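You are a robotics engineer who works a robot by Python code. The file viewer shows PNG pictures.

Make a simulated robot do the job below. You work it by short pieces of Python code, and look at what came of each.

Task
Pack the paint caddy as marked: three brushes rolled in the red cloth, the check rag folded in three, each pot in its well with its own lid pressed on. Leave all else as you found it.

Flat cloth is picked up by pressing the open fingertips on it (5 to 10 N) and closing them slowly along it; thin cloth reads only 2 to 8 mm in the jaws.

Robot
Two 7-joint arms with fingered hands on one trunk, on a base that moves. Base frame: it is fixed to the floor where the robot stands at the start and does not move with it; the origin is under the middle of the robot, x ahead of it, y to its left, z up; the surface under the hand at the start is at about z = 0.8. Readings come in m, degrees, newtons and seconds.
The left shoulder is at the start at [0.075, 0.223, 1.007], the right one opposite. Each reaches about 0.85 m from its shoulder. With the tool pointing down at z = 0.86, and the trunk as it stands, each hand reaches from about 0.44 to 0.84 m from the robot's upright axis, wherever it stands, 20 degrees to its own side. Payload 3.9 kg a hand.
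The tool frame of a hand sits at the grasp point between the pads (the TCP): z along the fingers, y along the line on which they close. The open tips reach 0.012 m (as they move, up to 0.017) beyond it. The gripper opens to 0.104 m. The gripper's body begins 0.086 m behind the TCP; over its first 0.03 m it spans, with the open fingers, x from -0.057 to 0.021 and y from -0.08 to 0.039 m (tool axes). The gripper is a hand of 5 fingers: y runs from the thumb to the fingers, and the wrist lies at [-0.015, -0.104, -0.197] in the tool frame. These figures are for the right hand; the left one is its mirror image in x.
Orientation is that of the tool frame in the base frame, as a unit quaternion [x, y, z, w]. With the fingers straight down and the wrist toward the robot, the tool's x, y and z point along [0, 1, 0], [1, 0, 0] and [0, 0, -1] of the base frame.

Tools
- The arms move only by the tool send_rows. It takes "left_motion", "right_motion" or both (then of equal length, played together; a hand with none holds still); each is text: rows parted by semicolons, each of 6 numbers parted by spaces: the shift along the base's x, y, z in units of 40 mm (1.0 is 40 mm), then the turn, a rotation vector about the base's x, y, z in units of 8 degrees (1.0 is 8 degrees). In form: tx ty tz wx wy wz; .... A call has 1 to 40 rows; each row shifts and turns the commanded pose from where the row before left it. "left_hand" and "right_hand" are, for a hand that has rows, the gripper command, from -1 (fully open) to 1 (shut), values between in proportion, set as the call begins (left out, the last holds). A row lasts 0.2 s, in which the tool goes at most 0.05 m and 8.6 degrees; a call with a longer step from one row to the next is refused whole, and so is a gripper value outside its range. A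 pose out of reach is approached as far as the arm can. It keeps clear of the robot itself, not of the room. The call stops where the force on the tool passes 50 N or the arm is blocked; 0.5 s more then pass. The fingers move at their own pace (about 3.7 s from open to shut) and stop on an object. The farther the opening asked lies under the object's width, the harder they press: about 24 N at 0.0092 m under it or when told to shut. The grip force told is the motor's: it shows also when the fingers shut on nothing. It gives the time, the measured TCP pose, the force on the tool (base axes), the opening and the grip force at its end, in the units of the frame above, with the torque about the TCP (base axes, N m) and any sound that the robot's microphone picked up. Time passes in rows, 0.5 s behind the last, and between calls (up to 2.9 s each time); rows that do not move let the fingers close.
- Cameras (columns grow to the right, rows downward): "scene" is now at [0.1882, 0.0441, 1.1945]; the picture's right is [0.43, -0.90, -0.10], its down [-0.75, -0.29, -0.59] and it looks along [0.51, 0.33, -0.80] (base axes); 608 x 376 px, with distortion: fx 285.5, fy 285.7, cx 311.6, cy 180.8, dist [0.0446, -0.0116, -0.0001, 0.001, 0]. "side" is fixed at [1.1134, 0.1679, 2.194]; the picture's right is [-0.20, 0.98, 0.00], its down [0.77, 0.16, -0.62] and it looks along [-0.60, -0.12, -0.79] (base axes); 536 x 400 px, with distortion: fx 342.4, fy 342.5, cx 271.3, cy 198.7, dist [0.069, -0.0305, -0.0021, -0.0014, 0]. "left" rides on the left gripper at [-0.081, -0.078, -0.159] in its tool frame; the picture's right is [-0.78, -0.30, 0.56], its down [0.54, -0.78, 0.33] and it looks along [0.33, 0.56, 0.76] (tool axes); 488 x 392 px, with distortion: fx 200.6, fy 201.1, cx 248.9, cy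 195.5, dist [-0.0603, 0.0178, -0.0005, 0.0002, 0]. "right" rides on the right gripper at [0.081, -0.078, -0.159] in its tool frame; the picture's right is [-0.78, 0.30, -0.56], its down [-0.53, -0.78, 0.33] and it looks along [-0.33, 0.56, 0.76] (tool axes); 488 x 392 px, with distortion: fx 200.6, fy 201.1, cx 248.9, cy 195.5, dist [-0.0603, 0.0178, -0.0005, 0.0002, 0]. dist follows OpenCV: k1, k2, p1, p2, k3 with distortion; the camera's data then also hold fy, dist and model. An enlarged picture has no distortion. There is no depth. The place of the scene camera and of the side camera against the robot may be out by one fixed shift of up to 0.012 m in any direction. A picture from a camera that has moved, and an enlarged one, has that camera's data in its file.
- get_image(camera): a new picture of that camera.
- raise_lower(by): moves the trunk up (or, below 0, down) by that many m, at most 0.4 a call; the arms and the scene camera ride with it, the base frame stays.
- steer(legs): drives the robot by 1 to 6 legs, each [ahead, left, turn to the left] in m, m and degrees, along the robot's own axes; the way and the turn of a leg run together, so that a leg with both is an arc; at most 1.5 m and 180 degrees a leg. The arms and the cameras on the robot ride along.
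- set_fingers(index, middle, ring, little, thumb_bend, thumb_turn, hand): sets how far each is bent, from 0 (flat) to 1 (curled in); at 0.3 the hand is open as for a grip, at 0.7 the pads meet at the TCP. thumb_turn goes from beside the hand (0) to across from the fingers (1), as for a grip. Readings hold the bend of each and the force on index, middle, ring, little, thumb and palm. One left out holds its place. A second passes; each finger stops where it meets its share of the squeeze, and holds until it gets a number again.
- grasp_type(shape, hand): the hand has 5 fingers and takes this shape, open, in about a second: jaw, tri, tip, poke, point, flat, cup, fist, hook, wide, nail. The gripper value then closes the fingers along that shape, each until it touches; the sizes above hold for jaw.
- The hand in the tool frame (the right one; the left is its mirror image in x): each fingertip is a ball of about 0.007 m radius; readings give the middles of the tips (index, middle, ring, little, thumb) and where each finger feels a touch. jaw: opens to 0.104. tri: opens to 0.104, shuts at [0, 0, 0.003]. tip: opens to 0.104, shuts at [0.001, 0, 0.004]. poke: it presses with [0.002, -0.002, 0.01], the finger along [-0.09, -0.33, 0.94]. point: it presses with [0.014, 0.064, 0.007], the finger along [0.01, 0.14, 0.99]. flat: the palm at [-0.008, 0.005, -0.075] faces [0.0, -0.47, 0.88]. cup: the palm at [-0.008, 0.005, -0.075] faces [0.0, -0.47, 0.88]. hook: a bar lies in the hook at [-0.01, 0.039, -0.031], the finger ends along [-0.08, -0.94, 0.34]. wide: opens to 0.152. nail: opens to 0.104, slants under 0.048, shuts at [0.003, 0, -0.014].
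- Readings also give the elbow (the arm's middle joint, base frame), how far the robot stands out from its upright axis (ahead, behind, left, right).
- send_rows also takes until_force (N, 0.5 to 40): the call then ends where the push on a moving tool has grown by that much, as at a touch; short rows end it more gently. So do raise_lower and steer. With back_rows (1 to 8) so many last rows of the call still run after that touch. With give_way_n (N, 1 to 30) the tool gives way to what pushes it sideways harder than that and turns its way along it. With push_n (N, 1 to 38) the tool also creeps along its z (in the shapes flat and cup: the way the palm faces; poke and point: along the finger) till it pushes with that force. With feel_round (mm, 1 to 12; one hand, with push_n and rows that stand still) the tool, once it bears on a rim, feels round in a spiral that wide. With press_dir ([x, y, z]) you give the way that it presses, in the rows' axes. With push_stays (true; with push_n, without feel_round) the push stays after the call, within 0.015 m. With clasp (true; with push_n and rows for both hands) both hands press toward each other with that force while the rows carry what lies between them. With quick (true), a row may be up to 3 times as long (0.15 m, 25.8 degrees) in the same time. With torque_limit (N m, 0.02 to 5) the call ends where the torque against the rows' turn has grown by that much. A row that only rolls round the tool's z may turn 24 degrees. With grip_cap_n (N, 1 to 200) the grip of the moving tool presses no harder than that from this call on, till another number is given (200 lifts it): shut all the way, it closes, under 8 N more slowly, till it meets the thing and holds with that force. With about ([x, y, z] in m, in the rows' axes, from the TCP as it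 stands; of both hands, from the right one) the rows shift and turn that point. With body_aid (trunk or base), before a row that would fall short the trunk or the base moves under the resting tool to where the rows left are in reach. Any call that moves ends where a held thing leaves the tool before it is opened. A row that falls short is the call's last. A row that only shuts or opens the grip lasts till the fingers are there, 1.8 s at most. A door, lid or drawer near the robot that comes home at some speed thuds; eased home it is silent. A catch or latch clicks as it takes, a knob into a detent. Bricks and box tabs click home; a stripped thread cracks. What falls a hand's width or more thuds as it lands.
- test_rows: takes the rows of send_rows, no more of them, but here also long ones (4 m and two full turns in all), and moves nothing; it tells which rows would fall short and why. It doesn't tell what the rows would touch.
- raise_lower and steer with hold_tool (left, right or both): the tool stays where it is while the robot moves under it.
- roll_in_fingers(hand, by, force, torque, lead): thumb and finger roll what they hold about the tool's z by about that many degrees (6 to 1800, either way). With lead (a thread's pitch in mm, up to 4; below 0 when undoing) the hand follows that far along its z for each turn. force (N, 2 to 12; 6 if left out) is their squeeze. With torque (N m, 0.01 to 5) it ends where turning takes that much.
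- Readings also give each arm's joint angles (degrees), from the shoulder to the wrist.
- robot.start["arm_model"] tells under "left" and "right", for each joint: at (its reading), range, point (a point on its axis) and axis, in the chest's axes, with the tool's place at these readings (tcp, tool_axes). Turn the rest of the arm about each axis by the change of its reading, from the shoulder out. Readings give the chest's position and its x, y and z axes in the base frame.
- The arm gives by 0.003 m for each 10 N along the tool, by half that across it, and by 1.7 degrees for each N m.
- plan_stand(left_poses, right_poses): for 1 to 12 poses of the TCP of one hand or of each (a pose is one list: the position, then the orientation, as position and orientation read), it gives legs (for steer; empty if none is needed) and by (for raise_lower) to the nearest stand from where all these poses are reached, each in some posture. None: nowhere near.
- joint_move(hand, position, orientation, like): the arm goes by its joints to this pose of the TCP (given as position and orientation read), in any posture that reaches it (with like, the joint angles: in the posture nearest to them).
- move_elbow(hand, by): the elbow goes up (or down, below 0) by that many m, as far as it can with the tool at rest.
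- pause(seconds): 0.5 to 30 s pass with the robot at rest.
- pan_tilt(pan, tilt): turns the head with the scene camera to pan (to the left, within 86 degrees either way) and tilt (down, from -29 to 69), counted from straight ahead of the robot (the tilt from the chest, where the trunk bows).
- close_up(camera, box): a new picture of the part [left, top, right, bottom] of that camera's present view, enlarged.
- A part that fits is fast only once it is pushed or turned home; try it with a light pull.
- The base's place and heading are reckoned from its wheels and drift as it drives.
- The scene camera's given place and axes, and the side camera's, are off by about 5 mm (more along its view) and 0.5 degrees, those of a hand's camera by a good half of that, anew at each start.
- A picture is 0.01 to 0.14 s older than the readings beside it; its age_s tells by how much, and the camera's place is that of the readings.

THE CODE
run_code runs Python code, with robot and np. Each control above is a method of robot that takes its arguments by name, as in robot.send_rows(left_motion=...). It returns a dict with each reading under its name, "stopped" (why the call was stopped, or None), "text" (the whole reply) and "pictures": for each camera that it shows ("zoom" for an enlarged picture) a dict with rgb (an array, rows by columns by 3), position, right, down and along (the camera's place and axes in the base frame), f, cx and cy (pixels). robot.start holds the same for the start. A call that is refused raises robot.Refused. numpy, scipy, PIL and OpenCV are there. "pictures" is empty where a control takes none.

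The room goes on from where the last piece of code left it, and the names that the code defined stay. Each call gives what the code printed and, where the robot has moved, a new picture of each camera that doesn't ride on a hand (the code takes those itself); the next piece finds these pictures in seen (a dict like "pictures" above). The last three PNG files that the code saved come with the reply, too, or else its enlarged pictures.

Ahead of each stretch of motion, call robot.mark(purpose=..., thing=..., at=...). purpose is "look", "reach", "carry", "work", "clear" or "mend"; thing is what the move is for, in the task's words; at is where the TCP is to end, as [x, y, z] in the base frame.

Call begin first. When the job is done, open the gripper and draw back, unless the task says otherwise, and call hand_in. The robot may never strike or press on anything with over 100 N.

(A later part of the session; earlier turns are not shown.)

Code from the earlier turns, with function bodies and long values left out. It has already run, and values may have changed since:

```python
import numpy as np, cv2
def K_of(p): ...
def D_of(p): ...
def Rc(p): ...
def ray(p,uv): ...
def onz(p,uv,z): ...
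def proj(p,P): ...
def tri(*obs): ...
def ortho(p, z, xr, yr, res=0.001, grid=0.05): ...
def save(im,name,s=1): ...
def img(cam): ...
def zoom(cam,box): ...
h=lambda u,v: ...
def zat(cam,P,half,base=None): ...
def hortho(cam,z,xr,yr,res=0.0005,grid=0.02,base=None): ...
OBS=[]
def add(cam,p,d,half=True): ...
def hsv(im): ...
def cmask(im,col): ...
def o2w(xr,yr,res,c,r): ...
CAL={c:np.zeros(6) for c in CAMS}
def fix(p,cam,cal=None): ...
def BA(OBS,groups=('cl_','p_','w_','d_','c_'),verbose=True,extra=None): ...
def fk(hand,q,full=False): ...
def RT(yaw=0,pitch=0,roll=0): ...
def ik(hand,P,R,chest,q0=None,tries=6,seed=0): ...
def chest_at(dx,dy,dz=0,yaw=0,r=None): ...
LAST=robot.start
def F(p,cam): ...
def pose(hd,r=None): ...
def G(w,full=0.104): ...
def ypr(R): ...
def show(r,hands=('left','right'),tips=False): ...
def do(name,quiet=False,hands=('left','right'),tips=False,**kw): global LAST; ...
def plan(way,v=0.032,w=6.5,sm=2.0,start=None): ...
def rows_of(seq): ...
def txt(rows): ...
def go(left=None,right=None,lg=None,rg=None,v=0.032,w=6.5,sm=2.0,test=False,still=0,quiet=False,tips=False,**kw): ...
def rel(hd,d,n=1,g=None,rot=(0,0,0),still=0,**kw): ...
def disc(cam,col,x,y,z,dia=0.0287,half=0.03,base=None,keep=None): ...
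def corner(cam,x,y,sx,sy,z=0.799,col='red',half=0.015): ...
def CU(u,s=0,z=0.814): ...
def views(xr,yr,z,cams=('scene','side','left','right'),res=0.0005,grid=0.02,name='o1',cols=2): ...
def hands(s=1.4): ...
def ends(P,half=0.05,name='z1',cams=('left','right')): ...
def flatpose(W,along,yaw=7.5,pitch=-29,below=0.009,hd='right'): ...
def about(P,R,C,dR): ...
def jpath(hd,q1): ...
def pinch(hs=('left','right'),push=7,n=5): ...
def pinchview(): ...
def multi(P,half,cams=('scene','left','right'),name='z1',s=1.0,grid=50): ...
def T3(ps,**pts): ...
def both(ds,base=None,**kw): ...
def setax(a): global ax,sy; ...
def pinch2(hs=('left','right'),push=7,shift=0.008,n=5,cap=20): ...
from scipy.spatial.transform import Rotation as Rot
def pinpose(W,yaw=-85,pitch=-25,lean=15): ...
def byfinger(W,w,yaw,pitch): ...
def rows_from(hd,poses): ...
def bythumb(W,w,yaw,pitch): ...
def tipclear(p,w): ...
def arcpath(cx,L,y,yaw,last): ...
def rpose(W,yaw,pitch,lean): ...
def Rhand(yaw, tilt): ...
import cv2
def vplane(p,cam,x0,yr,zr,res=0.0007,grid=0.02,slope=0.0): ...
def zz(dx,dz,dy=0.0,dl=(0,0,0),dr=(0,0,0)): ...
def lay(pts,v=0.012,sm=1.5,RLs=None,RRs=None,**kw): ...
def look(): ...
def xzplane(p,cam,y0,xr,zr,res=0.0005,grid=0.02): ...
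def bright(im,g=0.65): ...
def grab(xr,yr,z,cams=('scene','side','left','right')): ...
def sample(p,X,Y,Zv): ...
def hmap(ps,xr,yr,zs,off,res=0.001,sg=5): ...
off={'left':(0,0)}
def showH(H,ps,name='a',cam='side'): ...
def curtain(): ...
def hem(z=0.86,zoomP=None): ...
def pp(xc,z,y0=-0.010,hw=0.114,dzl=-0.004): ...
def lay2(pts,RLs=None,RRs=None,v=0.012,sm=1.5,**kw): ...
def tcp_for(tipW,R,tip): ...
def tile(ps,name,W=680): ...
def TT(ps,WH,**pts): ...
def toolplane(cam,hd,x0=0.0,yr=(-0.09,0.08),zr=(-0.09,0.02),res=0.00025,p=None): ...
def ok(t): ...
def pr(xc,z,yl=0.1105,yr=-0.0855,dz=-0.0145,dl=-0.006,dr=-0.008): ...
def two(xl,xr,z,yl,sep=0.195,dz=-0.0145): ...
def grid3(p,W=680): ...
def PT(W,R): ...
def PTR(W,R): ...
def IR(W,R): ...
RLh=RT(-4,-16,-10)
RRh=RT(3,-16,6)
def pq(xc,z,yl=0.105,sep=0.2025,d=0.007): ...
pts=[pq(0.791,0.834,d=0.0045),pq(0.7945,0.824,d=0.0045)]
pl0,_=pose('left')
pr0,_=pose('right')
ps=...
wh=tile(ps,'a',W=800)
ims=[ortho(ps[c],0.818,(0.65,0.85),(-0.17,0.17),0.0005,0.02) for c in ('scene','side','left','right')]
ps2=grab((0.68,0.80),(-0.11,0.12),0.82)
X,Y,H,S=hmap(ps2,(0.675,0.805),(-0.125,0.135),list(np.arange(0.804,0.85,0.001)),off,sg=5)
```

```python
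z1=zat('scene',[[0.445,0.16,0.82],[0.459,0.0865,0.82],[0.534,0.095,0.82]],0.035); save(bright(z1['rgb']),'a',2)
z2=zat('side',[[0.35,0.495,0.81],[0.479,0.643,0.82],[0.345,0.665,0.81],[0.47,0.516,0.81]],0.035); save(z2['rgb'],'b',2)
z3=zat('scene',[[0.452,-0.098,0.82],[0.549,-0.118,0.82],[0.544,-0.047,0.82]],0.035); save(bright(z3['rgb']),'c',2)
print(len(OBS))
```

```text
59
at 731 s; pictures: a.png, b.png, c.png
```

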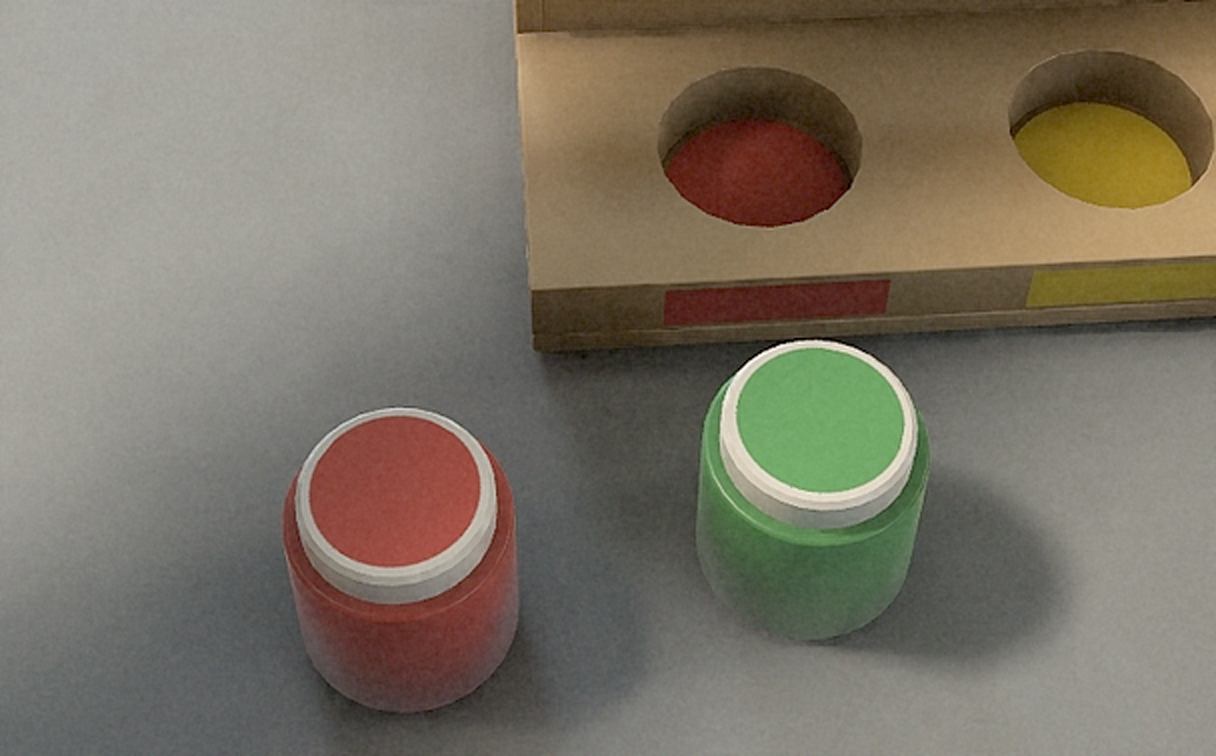

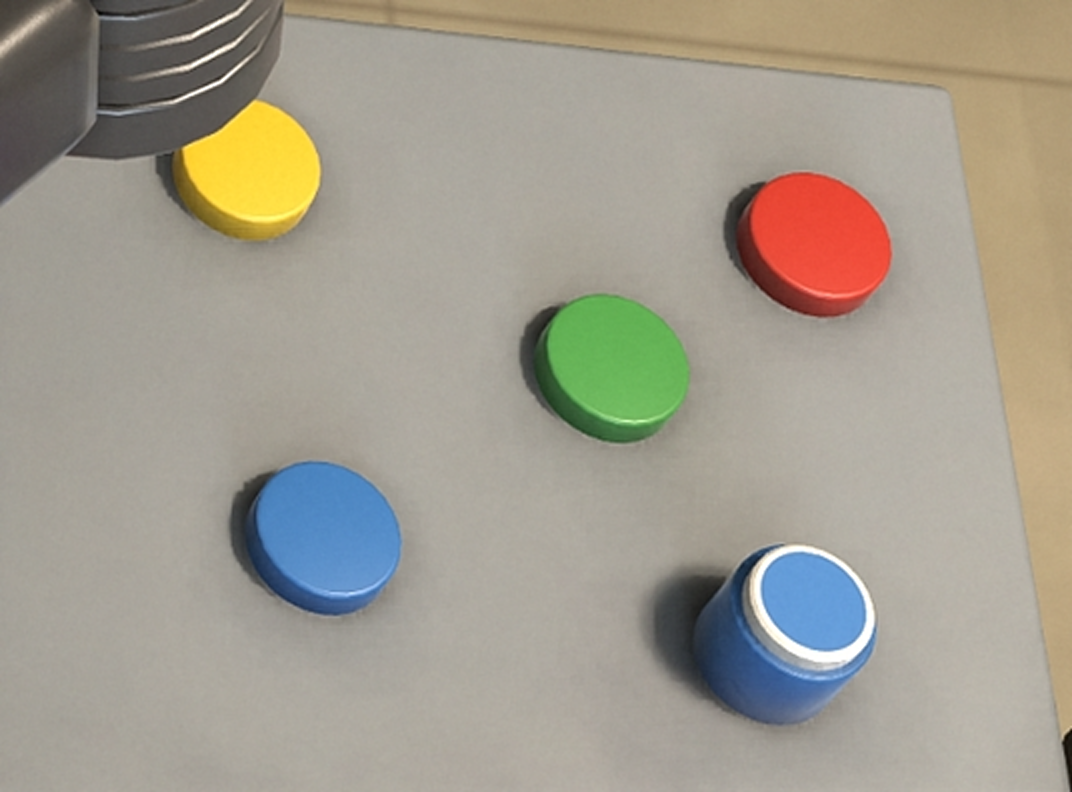

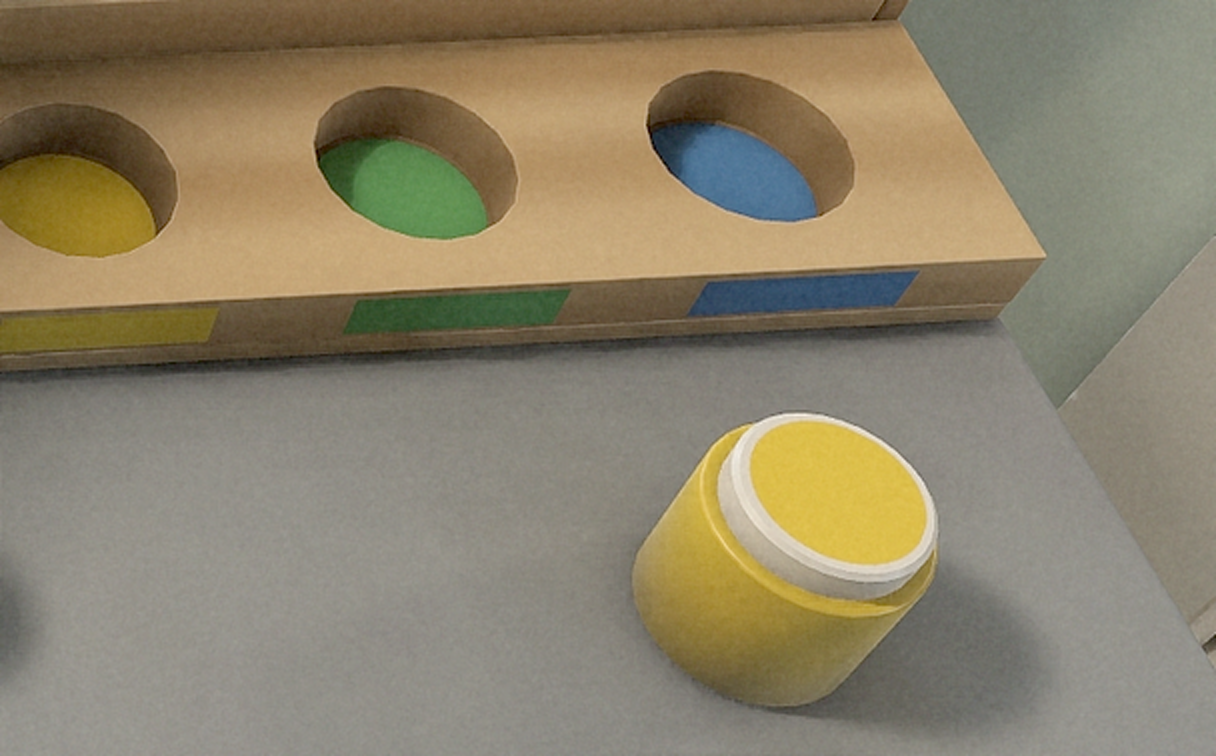

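```python
from scipy.optimize import least_squares
from scipy.ndimage import gaussian_filter1d as g1
def edges(p,x,y,z,r,band=0.003,arc=(0,360),n=90,step=0.00005):
    th=np.radians(np.linspace(arc[0],arc[1],n,endpoint=False)); rs=np.arange(r-band,r+band,step)
    P=np.stack([x+np.outer(np.cos(th),rs),y+np.outer(np.sin(th),rs),np.full((n,len(rs)),z)],-1)
    uv=proj(p,P.reshape(-1,3)).astype(np.float32).reshape(n,len(rs),2)
    im=cv2.remap(cv2.GaussianBlur(p['rgb'],(0,0),0.7).astype(np.float32),uv[...,0],uv[...,1],cv2.INTER_LINEAR)
    g=np.linalg.norm(g1(im,4,axis=1,order=1),axis=2); g[:,:4]=0; g[:,-4:]=0
    j=g.argmax(1); i=np.arange(n); ok=(uv[i,j,0]>2)&(uv[i,j,1]>2)&(uv[i,j,0]<p['rgb'].shape[1]-3)&(uv[i,j,1]<p['rgb'].shape[0]-3)&(j>5)&(j<len(rs)-6)
    return P[i,j][ok],uv[i,j][ok],g[i,j][ok]
def fitc(p,x,y,z,r,band=0.004,arc=(0,360),fixr=False,it=4,dbg=None):
    c=np.array([x,y,r])
    for k in range(it):
        P,uv,g=edges(p,c[0],c[1],z,c[2],max(0.001,band*0.6**k),arc)
        if len(P)<8: return None
        f=lambda v:np.hypot(P[:,0]-v[0],P[:,1]-v[1])-(r if fixr else v[2])
        s=least_squares(f,c,loss='cauchy',f_scale=0.0003); c=s.x
        if fixr: c[2]=r
    res=np.abs(f(c)); inl=res<0.0004
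    if dbg is not None: dbg.append((p,c.copy(),z))
    return dict(x=c[0],y=c[1],z=z,r=c[2],inl=inl.sum()/90,uv=uv[inl],p=p)
def pf(n,f): print(n,None if f is None else '%.4f %.4f z %.4f dia %.4f inl %.2f'%(f['x'],f['y'],f['z'],2*f['r'],f['inl']))
def drawc(p,cs,s=2):
    im=cv2.resize(bright(p['rgb']),None,fx=s,fy=s,interpolation=cv2.INTER_CUBIC).copy(); th=np.radians(np.arange(0,360,8))
    for x,y,z,r in cs:
        for u,v in proj(p,np.c_[x+r*np.cos(th),y+r*np.sin(th),np.full(len(th),z)]): cv2.circle(im,(int(round((u+.5)*s-.5)),int(round((v+.5)*s-.5))),1,(255,0,255),-1)
    return im
WELL0={'red':(0.534,0.097),'yellow':(0.539,0.026),'green':(0.544,-0.045),'blue':(0.549,-0.116)}
POT0={'red':(0.445,0.160),'green':(0.459,0.0865),'yellow':(0.452,-0.098),'blue':(0.479,0.643)}
LID0={'yellow':(0.352,0.495),'blue':(0.47,0.516),'green':(0.398,0.603),'red':(0.345,0.665)}
base={c:img(c) for c in('scene','side')}
ims=[]
for col in('red','green','yellow','blue'):
    for cam in('scene','side'):
        if col=='blue' and cam=='scene': continue
        d=disc(cam,col,*POT0[col],0.8415,base=base[cam])
for col,(x,y) in WELL0.items():
    p=F(zat('scene',[x,y,0.819],0.032,base['scene']),'scene'); f=fitc(p,x,y,0.819,0.021,0.005); pf(col+' well',f)
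    ims.append(cv2.resize(drawc(p,[(f['x'],f['y'],f['z'],f['r'])]),(640,400)))
save(np.vstack([np.hstack(ims[:2]),np.hstack(ims[2:])]),'a')
print(CAL)
```

```text
red scene 0.4414 0.1638 dia 0.0291 q 0.04
red side 0.4452 0.1601 dia 0.0291 q 0.03
green scene 0.4553 0.0903 dia 0.0292 q 0.07
green side 0.459 0.0867 dia 0.0292 q 0.05
yellow scene 0.4488 -0.094 dia 0.0292 q 0.07
yellow side 0.4523 -0.0973 dia 0.029 q 0.03
blue side 0.4789 0.6429 dia 0.0288 q 0.01
red well 0.5339 0.0954 z 0.8190 dia 0.0417 inl 0.98
yellow well 0.5383 0.0230 z 0.8190 dia 0.0416 inl 0.99
green well 0.5427 -0.0494 z 0.8190 dia 0.0418 inl 1.00
blue well 0.5472 -0.1220 z 0.8190 dia 0.0418 inl 1.00
{'scene': array([ 0.00292374,  0.00187708, -0.01009417, -0.001194  ,  0.00355525,
       -0.00082199]), 'side': array([-1.03845143e-03, -7.40942450e-04, -1.62731302e-03,  2.37630691e-06,
        9.51359688e-04, -3.70709309e-04]), 'left': array([-0.00051455,  0.00120029, -0.00165045, -0.00135434,  0.0008095 ,
       -0.00086708]), 'right': array([ 0.00075645, -0.00072429,  0.00125533, -0.00325075, -0.00204404,
       -0.00265264])}
at 731 s; pictures: a.png
```

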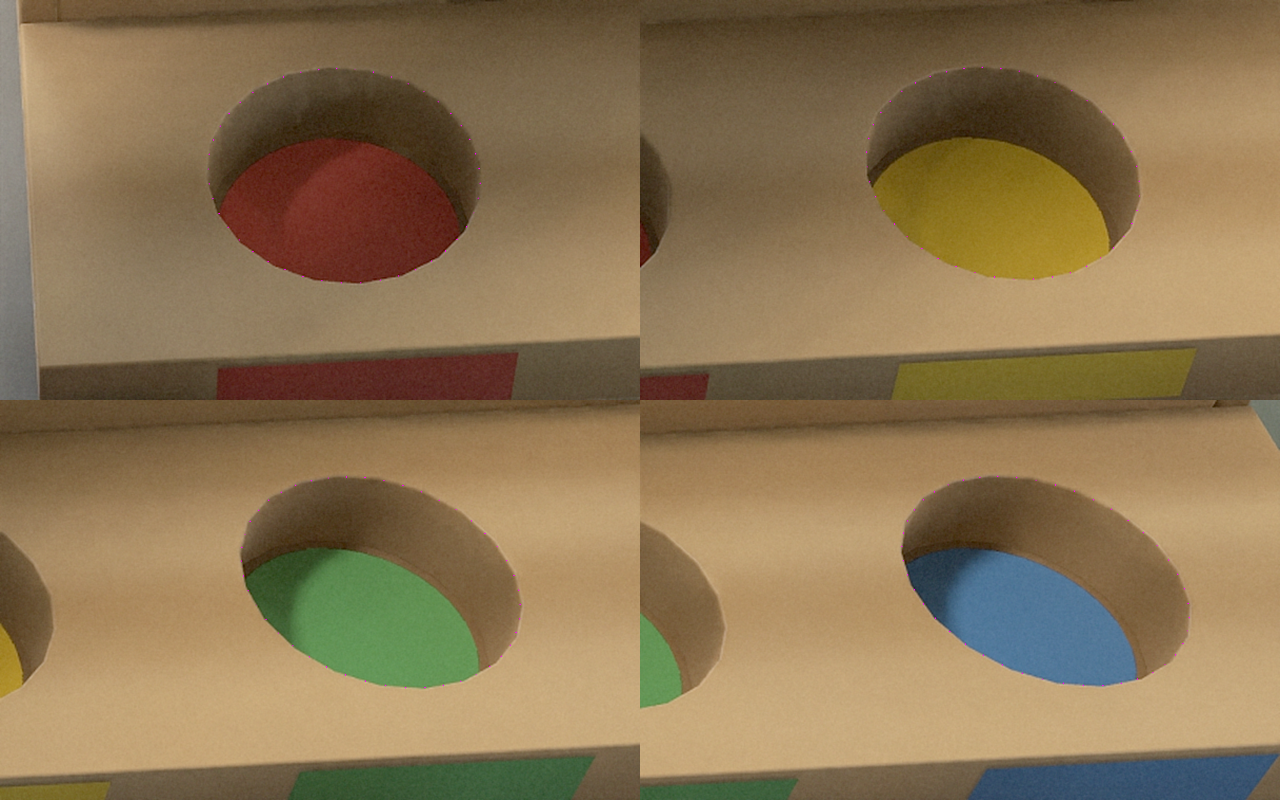

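```python
ims=[]
for col,(x,y) in {'green':(0.4553,0.0903),'yellow':(0.4488,-0.094)}.items():
    p=F(zat('scene',[[x,y,0.8415],[x,y,0.80]],0.026,base['scene']),'scene')
    f=fitc(p,x,y,0.8415,0.0146,0.001); pf(col+' paint',f); x,y=f['x'],f['y']
    cs=[(x,y,0.8415,f['r']),(x,y,0.7995,0.0195),(x,y,0.834,0.0195),(x,y,0.8405,0.0168),(x,y,0.834,0.0168)]
    ims.append(drawc(p,cs,1.5))
x,y=0.4789,0.6429
p=F(zat('side',[[x,y,0.8415],[x,y,0.80]],0.026,base['side']),'side')
cs=[(x,y,0.8415,0.0145),(x,y,0.7995,0.0195),(x,y,0.834,0.0195),(x,y,0.8405,0.0168),(x,y,0.834,0.0168)]
ims.append(drawc(p,cs,1.5))
x,y=LID0['blue']
p=F(zat('side',[[x,y,0.812],[x,y,0.80]],0.026,base['side']),'side'); f=fitc(p,x,y,0.811,0.0205,0.004,arc=(100,290)); pf('blue lid side',f)
ims.append(drawc(p,[(f['x'],f['y'],0.811,f['r']),(f['x'],f['y'],0.7995,f['r'])],1.5))
ims=[cv2.resize(i,(800,int(800*i.shape[0]/i.shape[1]))) for i in ims]; Hh=max(i.shape[0] for i in ims); ims=[np.pad(i,((0,Hh-i.shape[0]),(0,0),(0,0))) for i in ims]
save(np.vstack([np.hstack(ims[:2]),np.hstack(ims[2:])]),'a')
```

```text
green paint 0.4554 0.0903 z 0.8415 dia 0.0293 inl 1.00
yellow paint 0.4489 -0.0939 z 0.8415 dia 0.0293 inl 1.00
blue lid side 0.4704 0.5155 z 0.8110 dia 0.0414 inl 0.98
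at 731 s; pictures: a.png
```

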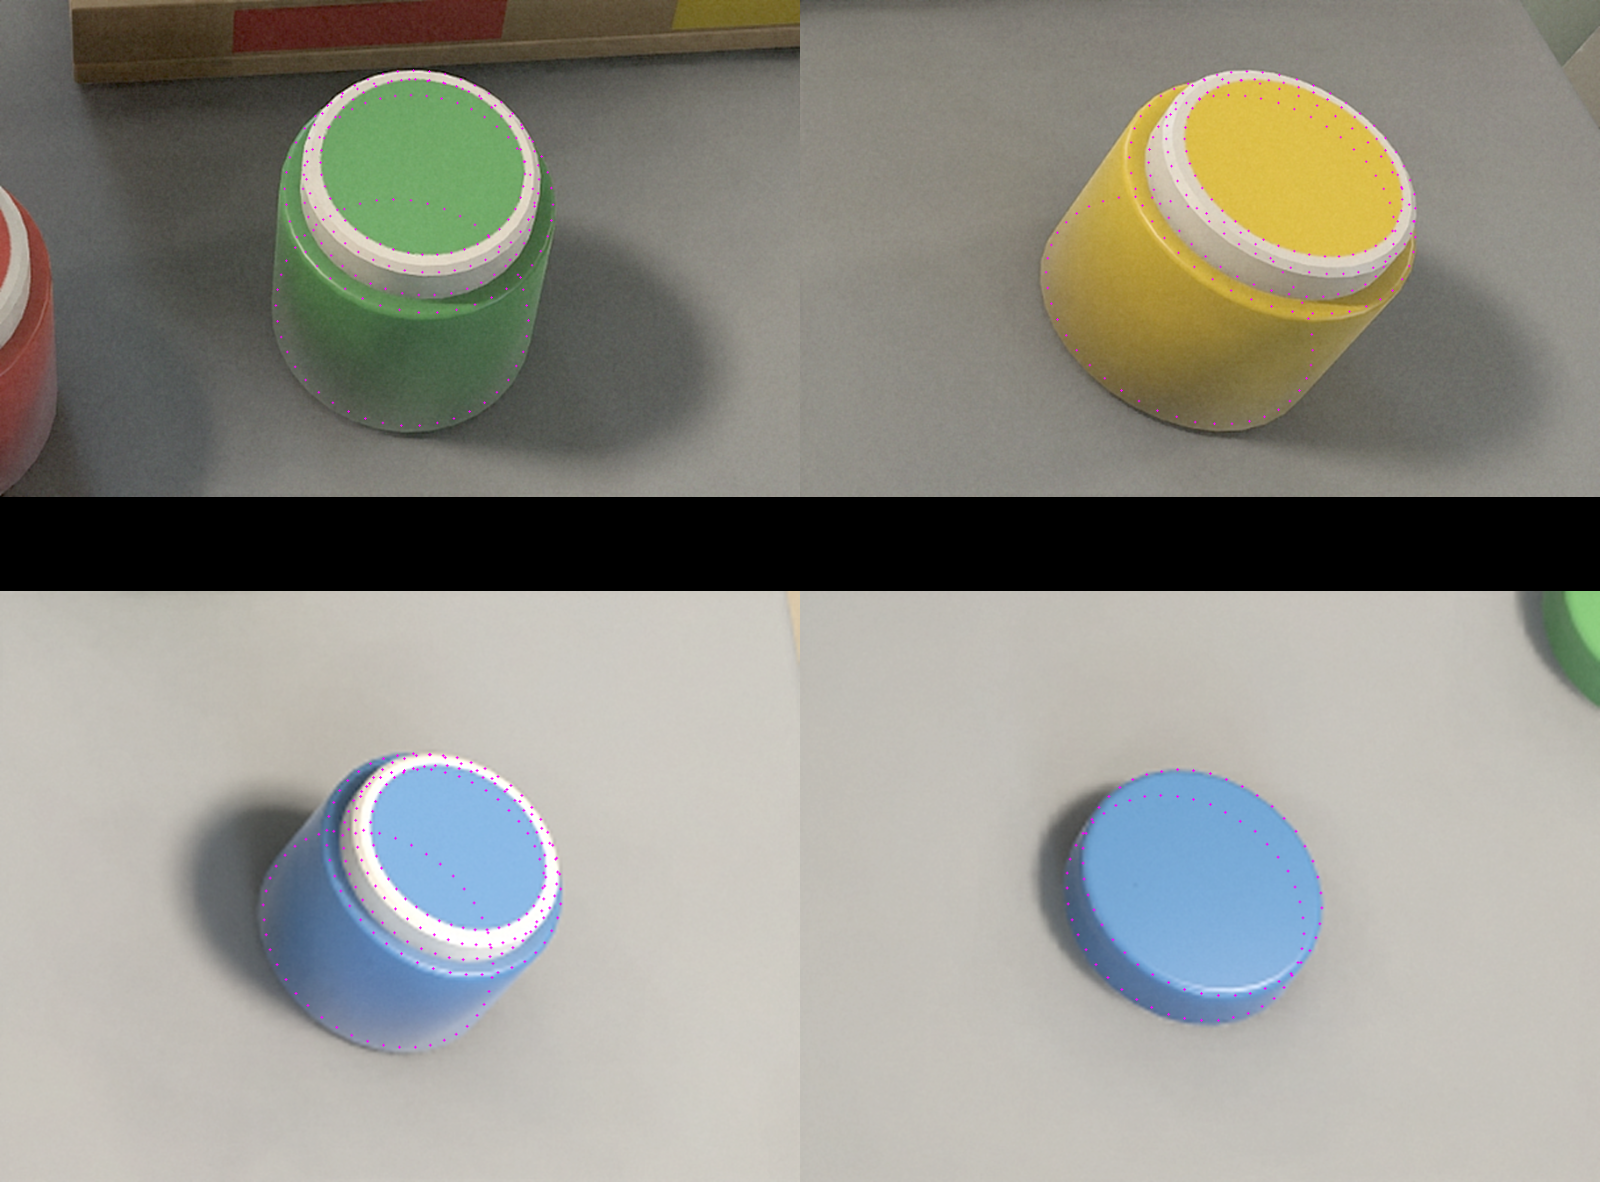

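```python
qL=np.array(LAST['left_joint angles']); qR=np.array(LAST['right_joint angles']); print(qL,qR,LAST['chest position'],LAST['chest axes'],LAST['stands out'],LAST['left_elbow'],LAST['right_elbow'])
LOC={}
for c,(x,y) in LID0.items(): LOC['lid '+c]=(x-0.0035,y+0.0035,0.813)
for c,(x,y) in POT0.items(): LOC['pot '+c]=(x-0.0035,y+0.0035,0.848)
for c,(x,y) in {'red':(0.534,0.0954),'yellow':(0.538,0.023),'green':(0.543,-0.049),'blue':(0.547,-0.122)}.items(): LOC['well '+c]=(x,y,0.853)
yaws=[-90,-75,-60,-45,-30,-15,0,15,30,45]
def table(hand,ch,q0,locs,yaws):
    print('yaw'.ljust(12),' '.join('%4d'%y for y in yaws))
    for n in locs:
        print(n.ljust(12),' '.join('%4d'%ik(hand,LOC[n],RT(y),ch,q0=q0,tries=3)[0] for y in yaws))
table('left',chest_at(0.0268,0.1315),qL,list(LOC),yaws)
```

```text
[ 114.7   10.3 -101.6   64.4   61.3  -47.8   68.8] [ 124.7   36.7 -118.5   72.6   80.   -33.9   46.5] [0.0694, 0.1303, 1.0136] [[0.9723, 0.0, -0.2336], [0.0002, 1.0, 0.001], [0.2336, -0.0011, 0.9723]] [0.79, 0.44, 0.34, 0.48] [0.425, 0.394, 1.066] [0.362, -0.273, 1.096]
yaw           -90  -75  -60  -45  -30  -15    0   15   30   45
lid yellow     25   21   16   11    6    0  -28  -58  -77  -78
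lid blue       32   39   39   32   26   20   16   12   11   12
lid green      22   29   36   36   30   24   18   14   10    9
lid red        14   20   25   31   27   23   21   19   15   12
pot red        26   20   15   11    9    9   11   14   19   23
pot green      34   28   24   21   20   20   23   25   21   17
pot yellow     19   19   18   15   11    7    2  -27  -73 -112
pot blue       14   22   32   40   41   38   37   32   29   28
well red       47   45   40   36   34   34   34   25   24   20
well yellow    35   37   37   35   32   28   23   19   13    8
well green     23   24   24   22   20   16   11    6    0  -49
well blue       8   11   11   10    7    2  -29  -92 -151 -208
at 731 s; pictures: none, as the robot has not moved
```

```python
s=robot.start; print(s['right_position'],s['left_position'],s.get('right_elbow'),ypr(Rot.from_quat(s['right_orientation'])))
p=F(base['side'],'side')
save(ortho(p,0.0,(-0.3,1.3),(-1.2,0.4),0.002,0.1),'a')
save(ortho(p,1.0,(-0.1,1.1),(-0.9,0.3),0.0015,0.1),'b')
LID={}
for col,(x,y) in LID0.items():
    p=F(zat('side',[[x,y,0.812],[x,y,0.80]],0.026,base['side']),'side'); f=fitc(p,x,y,0.8112,0.0207,0.004,arc=(100,290) if col!='yellow' else (60,180),fixr=True); pf(col,f); LID[col]=np.array([f['x'],f['y']])
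x,y=0.467,0.519
p=F(zat('scene',[[x,y,0.812],[x,y,0.80]],0.026,base['scene']),'scene'); f=fitc(p,x,y,0.8112,0.0207,0.004,arc=(-30,140),fixr=True); pf('blue scene',f)
save(drawc(p,[(f['x'],f['y'],0.8112,0.0207),(f['x'],f['y'],0.7995,0.0207)],1.5),'c')
```

```text
[0.4369, 0.0045, 0.9798] [0.3527, 0.4319, 0.949] [0.352, -0.314, 1.158] [-0.   0.2 -0.1]
yellow 0.3551 0.4920 z 0.8112 dia 0.0414 inl 1.00
blue 0.4705 0.5154 z 0.8112 dia 0.0414 inl 0.99
green 0.3993 0.6004 z 0.8112 dia 0.0414 inl 0.96
red 0.3458 0.6624 z 0.8112 dia 0.0414 inl 0.97
blue scene 0.4650 0.5176 z 0.8112 dia 0.0414 inl 1.00
at 731 s; pictures: a.png, b.png, c.png
```

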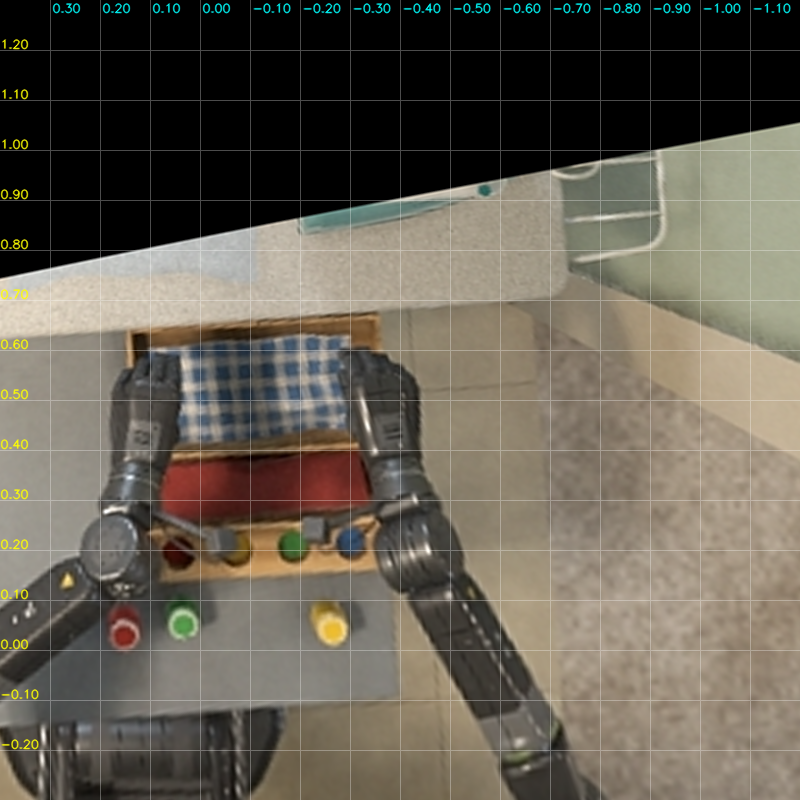

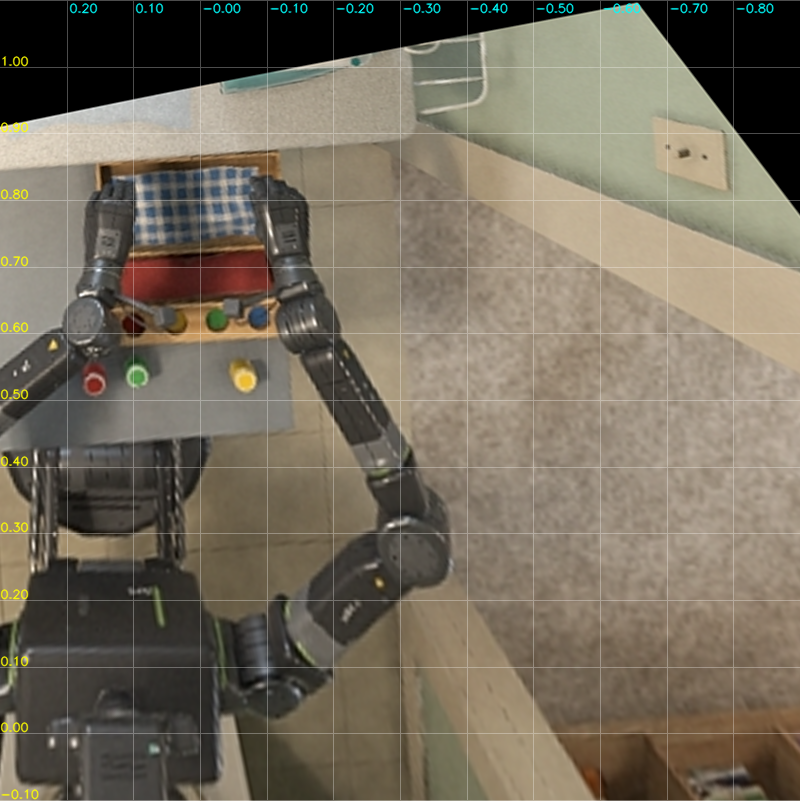

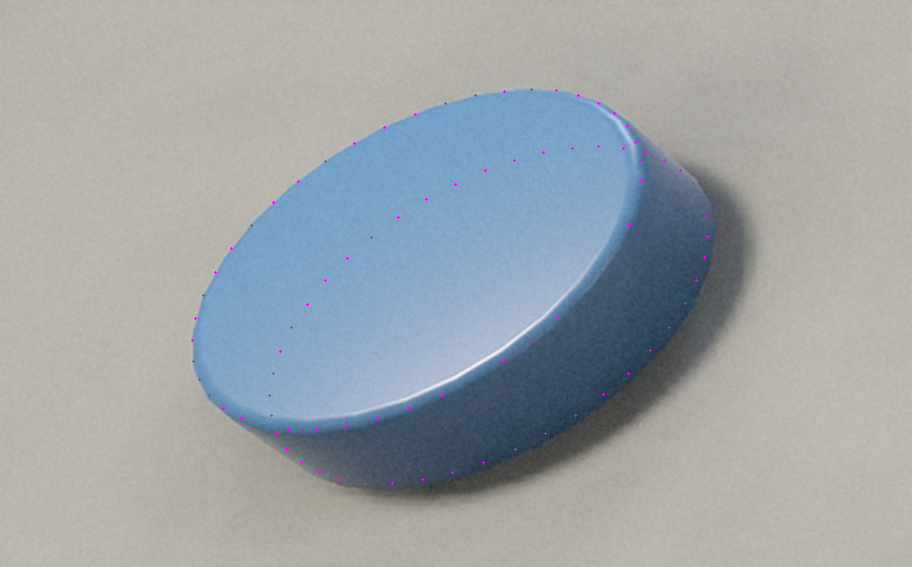

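```python
RY=RT(-62)
hov=np.array([0.4665,0.518,0.875])
PL=[(np.array([0.72,0.16,0.945]),RT(-14,-13,-8)),(np.array([0.53,0.44,0.935]),RT(-52,-2,-1)),(hov,RY)]
PR=[(np.array([0.73,-0.13,0.95]),RT(2,-14,4)),(np.array([0.58,-0.28,0.98]),RT(-5,-8,0)),(np.array([0.53,-0.32,0.98]),RT(-8,-6,0))]
t=go(left=PL,right=PR,v=0.036,test=True)
if 'every row is in reach' in str(t):
    robot.mark(purpose='reach',thing='blue lid',at=list(hov))
    go(left=PL,right=PR,v=0.036,sm=2.5,lg=G(0.05),rg=G(0.06),still=1)
    do('grasp_type',shape='tri',hand='left',hands=('left',),tips=True)
    save(img('left')['rgb'],'h',2)
```

```text
18 rows: every row is in reach
left fingertips at the last pose, as now bent (base frame): [[0.473, 0.506, 0.871], [0.472, 0.526, 0.922], [0.485, 0.537, 0.931], [0.495, 0.543, 0.937], [0.459, 0.532, 0.872]]
right fingertips at the last pose, as now bent (base frame): [[0.545, -0.321, 0.978], [0.52, -0.328, 1.027], [0.514, -0.343, 1.035], [0.51, -0.355, 1.041], [0.517, -0.318, 0.976]]
t 736.0 stopped: None | base [0.0268, 0.1315, 0.0] chest z 1.0124
  left [0.467  0.5188 0.8759] [-61.6   0.1  -0.2] F [-0.2, 0.0, 0.0] open 0.0489 grip 0.1 ff [0.0, 0.0, 0.1, 0.1, 0.0, 0.1] q [116, 87, -91, 103, 120, -76, -46]
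  right [ 0.5309 -0.3188  0.9797] [-8.  -6.2  0.1] F [-0.1, 0.1, 0.3] open 0.0596 grip 0.1 ff [0.1, 0.0, 0.0, 0.0, 0.1, 0.1] q [154, 84, -114, 107, 81, -76, 31]
  note: ["left joints allow a turn about the tool's z of: [140.0, -200.0]", "right joints allow a turn about the tool's z of: [140.0, -120.0]"]
t 736.9 stopped: None | base [0.0268, 0.1315, 0.0] chest z 1.0124
  left [0.4671 0.5188 0.8758] [-61.6   0.1  -0.2] F [-0.2, 0.3, 0.1] open 0.1007 grip 0.1 ff [0.0, 0.1, 0.1, 0.1, 0.1, 0.1] q [116, 87, -91, 103, 120, -76, -46]
    tips [[-0.0089, 0.0578, 0.0027], [0.0088, 0.052, 0.0045], [0.0243, -0.0083, -0.0563], [0.036, -0.0076, -0.062], [0.0003, -0.059, 0.0026]] [0.31, 0.35, 0.95, 0.96, 0.3, 0.97]
at 737 s; pictures: scene, side, h.png
```

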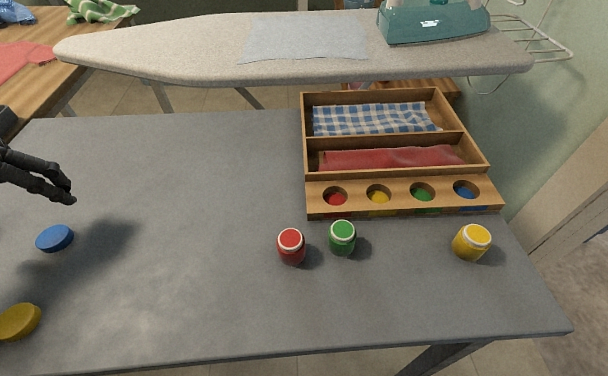

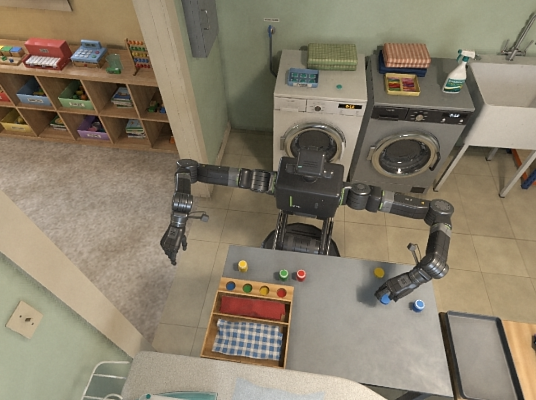

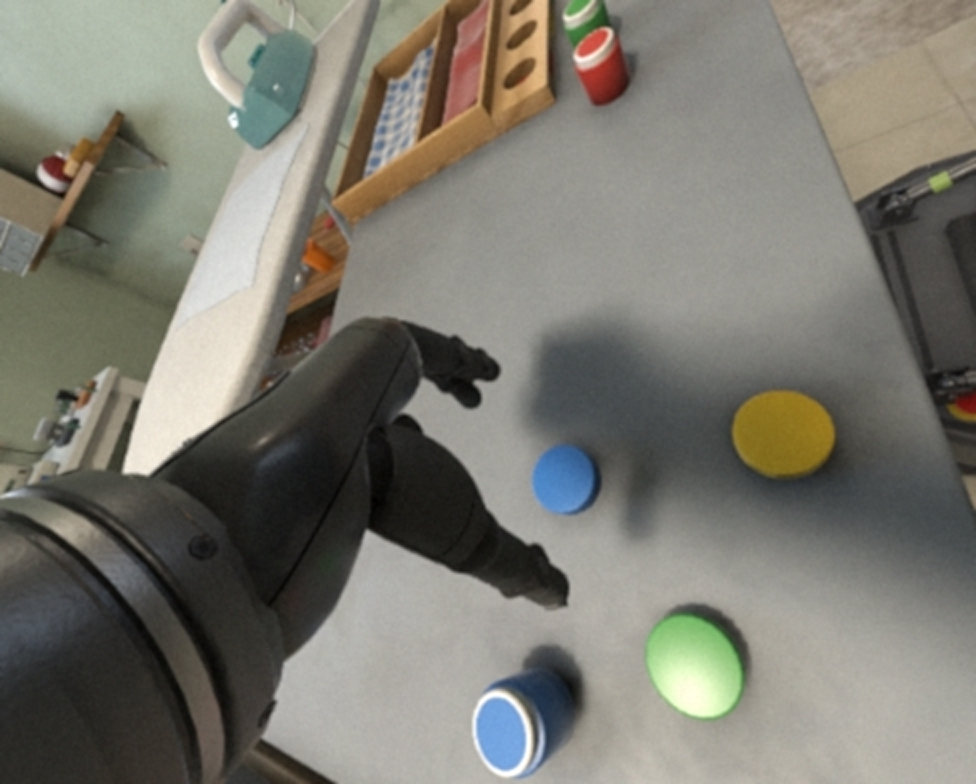

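```python
def fitcyl(p,x,y,zt,zb,r,band=0.004,free='',it=5,arcs=None,hw=80):
    """silhouette of an upright cylinder: far arc of the top circle, near arc of the bottom circle"""
    o=np.array(p['position']); c=np.array([x,y,r,0.0])
    for k in range(it):
        a=np.degrees(np.arctan2(c[1]-o[1],c[0]-o[0])); bd=max(0.0008,band*0.6**k); U=[]
        for z,arc in ((zt,(a-hw,a+hw)),(zb,(a+180-hw,a+180+hw))):
            if z is None: continue
            P,uv,g=edges(p,c[0],c[1],z+c[3],c[2],bd,arc,n=60)
            if len(P): U.append((z,uv.astype(float)))
        def f(v):
            out=[]
            for z,uv in U:
                P=onz(p,uv,z+(v[3] if 'z' in free else 0)); out.append(np.hypot(P[:,0]-v[0],P[:,1]-v[1])-(v[2] if 'r' in free else r))
            return np.concatenate(out)
        s=least_squares(f,c,loss='cauchy',f_scale=0.00025,x_scale=0.001); c=s.x
        if 'r' not in free: c[2]=r
        if 'z' not in free: c[3]=0
    res=np.abs(f(c))
    return dict(x=c[0],y=c[1],z=zt+c[3],r=c[2],inl=(res<0.0003).sum()/120,p=p)
def shot(cam,x,y,z,half=0.027,b=None,zb=None): return F(zat(cam,[[x,y,z],[x,y,zb or z]],half,b),cam)
def mosaic(ims,name,W=640,cols=2):
    ims=[cv2.resize(i,(W,int(W*i.shape[0]/i.shape[1])),interpolation=cv2.INTER_AREA) for i in ims]; Hh=max(i.shape[0] for i in ims); ims=[np.pad(i,((0,Hh-i.shape[0]),(0,0),(0,0))) for i in ims]
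    while len(ims)%cols: ims.append(np.zeros_like(ims[0]))
    save(np.vstack([np.hstack(ims[i:i+cols]) for i in range(0,len(ims),cols)]),name)
bl=img('left'); ims=[]; LIDR={}
for col in('blue','yellow','green'):
    x,y=LID[col]+[-0.004,0.003]; p=shot('left',x,y,0.812,b=bl)
    f=fitcyl(p,x,y,0.8115,0.8,0.0207); pf(col,f); LIDR[col]=np.array([f['x'],f['y']])
    pf('  r free',fitcyl(p,f['x'],f['y'],0.8115,0.8,0.0207,0.001,'r'))
    ims.append(drawc(p,[(f['x'],f['y'],0.8115,0.0207),(f['x'],f['y'],0.8,0.0207)],1.4))
x,y=0.475,0.646; p=shot('left',x,y,0.8415,b=bl,zb=0.8); d=disc('left','blue',x,y,0.8415,base=bl); f=fitc(p,d[0],d[1],0.8415,0.0146,0.001); pf('blue pot',f)
ims.append(drawc(p,[(f['x'],f['y'],0.8415,f['r']),(f['x'],f['y'],0.8,0.02)],1.4)); mosaic(ims,'a')
base={c:img(c) for c in('scene','side')}
for cam in('scene','side'):
    for col,(x,y) in {'red':(0.534,0.0954),'yellow':(0.538,0.023),'green':(0.543,-0.049),'blue':(0.547,-0.122)}.items():
        o_=(0.0037,-0.0036) if cam=='side' else (0,0)
        p=shot(cam,x+o_[0],y+o_[1],0.819,0.03,base[cam]); pf(cam+' '+col+' well',fitc(p,x+o_[0],y+o_[1],0.819,0.0209,0.003))
```

```text
blue 0.4680 0.5155 z 0.8115 dia 0.0414 inl 0.90
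  r free 0.4680 0.5155 z 0.8115 dia 0.0418 inl 0.98
yellow 0.3533 0.4919 z 0.8115 dia 0.0414 inl 0.86
  r free 0.3532 0.4919 z 0.8115 dia 0.0419 inl 0.99
green 0.3991 0.6013 z 0.8115 dia 0.0414 inl 0.54
  r free 0.3987 0.6011 z 0.8115 dia 0.0406 inl 0.55
blue left 0.4776 0.6423 dia 0.0289 q 0.02
blue pot 0.4776 0.6423 z 0.8415 dia 0.0291 inl 1.00
scene red well 0.5341 0.0955 z 0.8190 dia 0.0418 inl 1.00
scene yellow well 0.5384 0.0230 z 0.8190 dia 0.0418 inl 1.00
scene green well 0.5427 -0.0495 z 0.8190 dia 0.0418 inl 1.00
scene blue well 0.5471 -0.1221 z 0.8190 dia 0.0418 inl 1.00
side red well 0.5374 0.0919 z 0.8190 dia 0.0418 inl 1.00
side yellow well 0.5417 0.0196 z 0.8190 dia 0.0417 inl 0.98
side green well 0.5460 -0.0529 z 0.8190 dia 0.0418 inl 1.00
side blue well 0.5503 -0.1253 z 0.8190 dia 0.0418 inl 1.00
at 737 s; pictures: a.png
```

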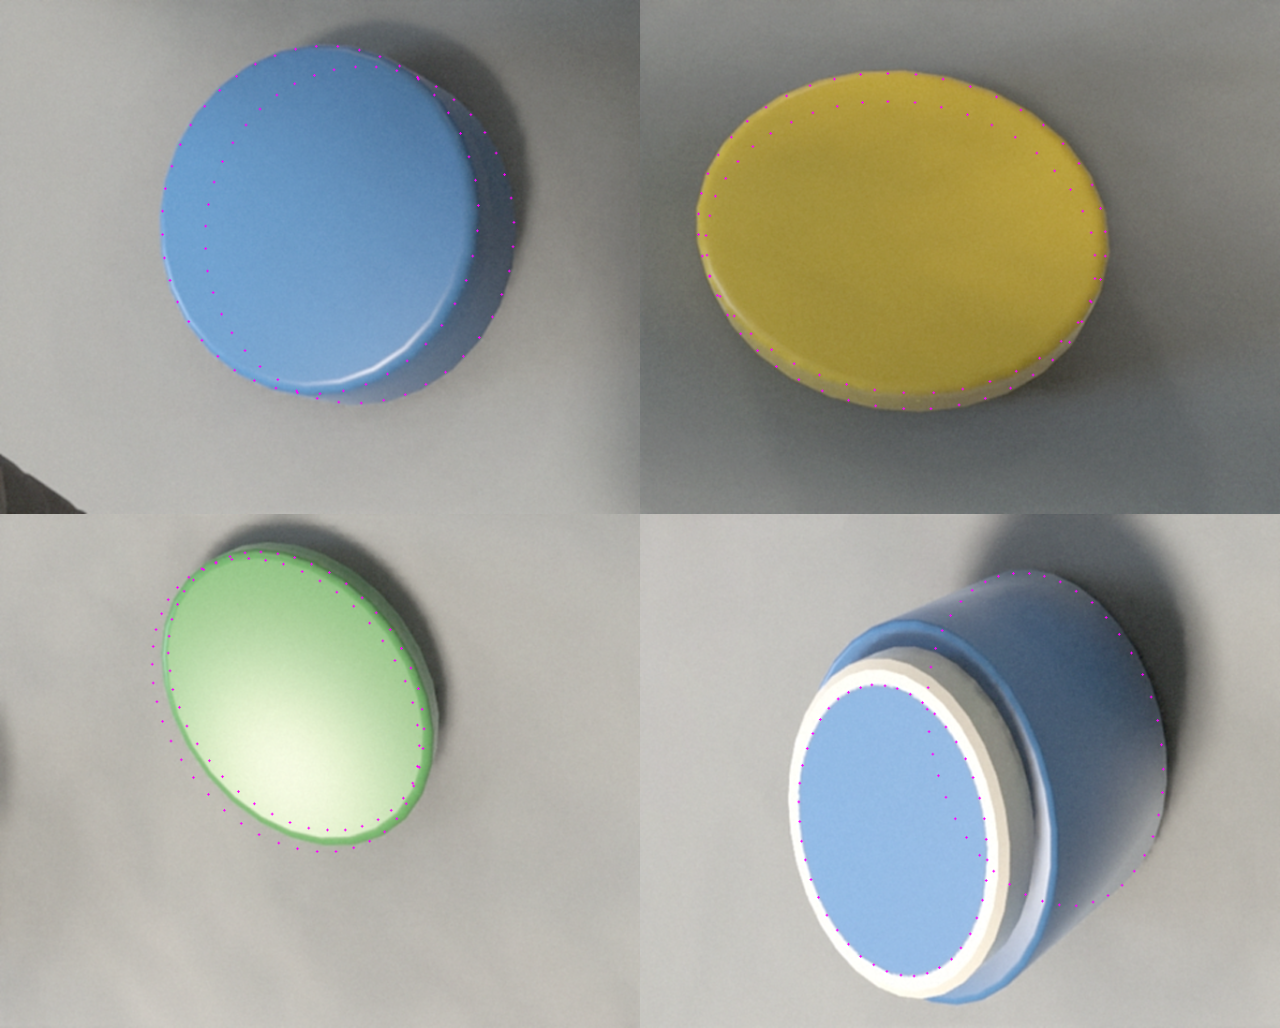

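```python
P=np.array([0.468,0.5155,0.826])
robot.mark(purpose='reach',thing='blue lid',at=[0.468,0.5155,0.815])
r=go(left=[(P,RY)],lg=G(0.056),v=0.008,sm=2,still=1,tips=True,grip_cap_n=200)
def tipsW(hd='left'):
    P,R=pose(hd); return (P+R.apply(np.array(LAST[hd+'_fingertips']))).round(4)
print(tipsW())
p=shot('left',0.468,0.5155,0.812,0.04); f=fitcyl(p,0.468,0.5155,0.8115,0.8,0.0209,0.002); pf('blue',f)
save(drawc(p,[(f['x'],f['y'],0.8115,0.0209),(f['x'],f['y'],0.8,0.0209)],1.6),'a')
```

```text
t 739.1 stopped: None | base [0.0268, 0.1315, 0.0] chest z 1.0124
  left [0.4678 0.5147 0.8263] [-62.2  -0.    0.1] F [0.2, 0.0, 0.2] open 0.0561 grip 0.1 ff [0.1, 0.1, 0.1, 0.0, 0.0, 0.1] q [111, 88, -94, 105, 119, -68, -50]
    tips [[-0.0083, 0.0352, 0.0044], [0.0095, 0.035, 0.0043], [0.0247, -0.0066, -0.0547], [0.0366, -0.0082, -0.0615], [-0.0004, -0.0357, 0.0028]] [0.48, 0.48, 0.95, 0.96, 0.49, 1.0]
  note: ["left joints allow a turn about the tool's z of: [140.0, -190.0]"]
[[0.4769 0.4797 0.8219]
 [0.4925 0.4882 0.822 ]
 [0.4865 0.532  0.881 ]
 [0.4962 0.539  0.8879]
 [0.4508 0.5461 0.8235]]
blue 0.4678 0.5156 z 0.8115 dia 0.0418 inl 0.93
at 739 s; pictures: scene, side, a.png
```

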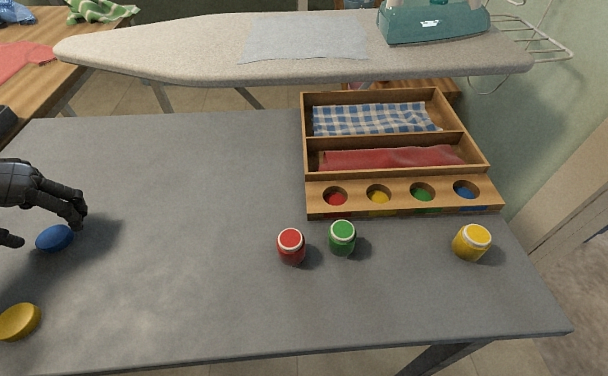

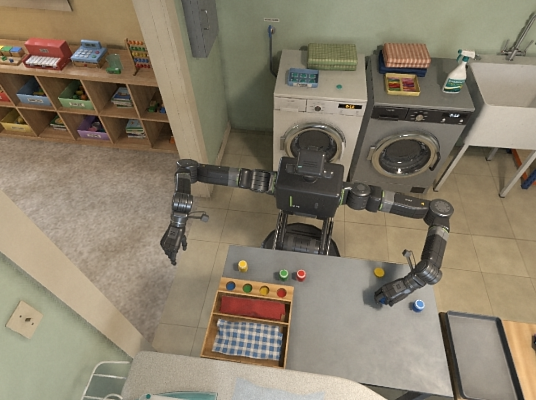

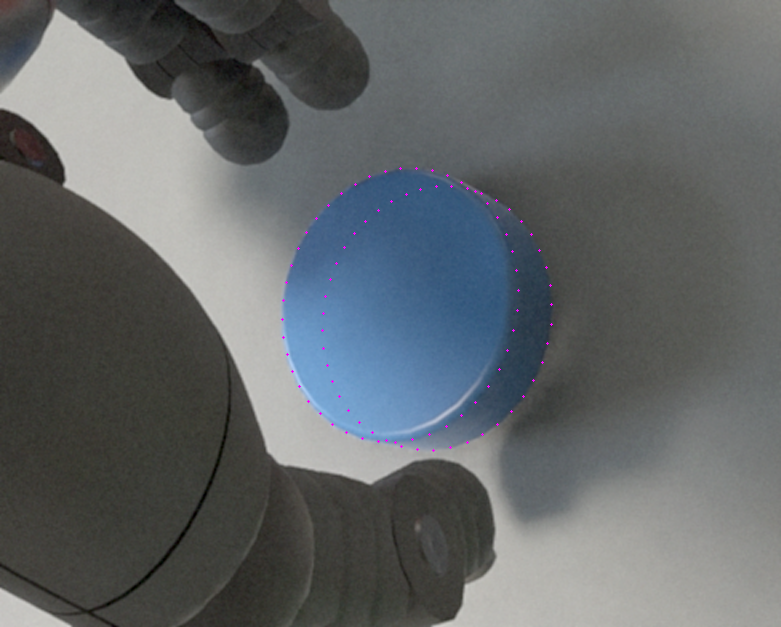

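```python
P=np.array([0.4678,0.5158,0.8112])
r=go(left=[(P,RY)],v=0.004,sm=1.5,until_force=1.5,tips=True)
print(tipsW())
```

```text
t 740.5 stopped: None | base [0.0268, 0.1315, 0.0] chest z 1.0124
  left [0.4676 0.5163 0.8121] [-62.2  -0.1   0.1] F [-0.1, -0.1, 1.6] open 0.0561 grip 0.1 ff [0.4, 1.3, 0.0, 0.1, 0.1, 0.0] q [109, 88, -95, 104, 119, -66, -52]
    tips [[-0.0083, 0.0352, 0.0044], [0.0095, 0.035, 0.0043], [0.0247, -0.0066, -0.0547], [0.0366, -0.0082, -0.0615], [-0.0004, -0.0357, 0.0028]] [0.48, 0.48, 0.95, 0.96, 0.49, 1.0]
  note: ["left joints allow a turn about the tool's z of: [140.0, -190.0]"]
[[0.4767 0.4813 0.8078]
 [0.4923 0.4897 0.8079]
 [0.4862 0.5337 0.8668]
 [0.496  0.5407 0.8736]
 [0.4506 0.5477 0.8092]]
at 741 s; pictures: scene, side
```

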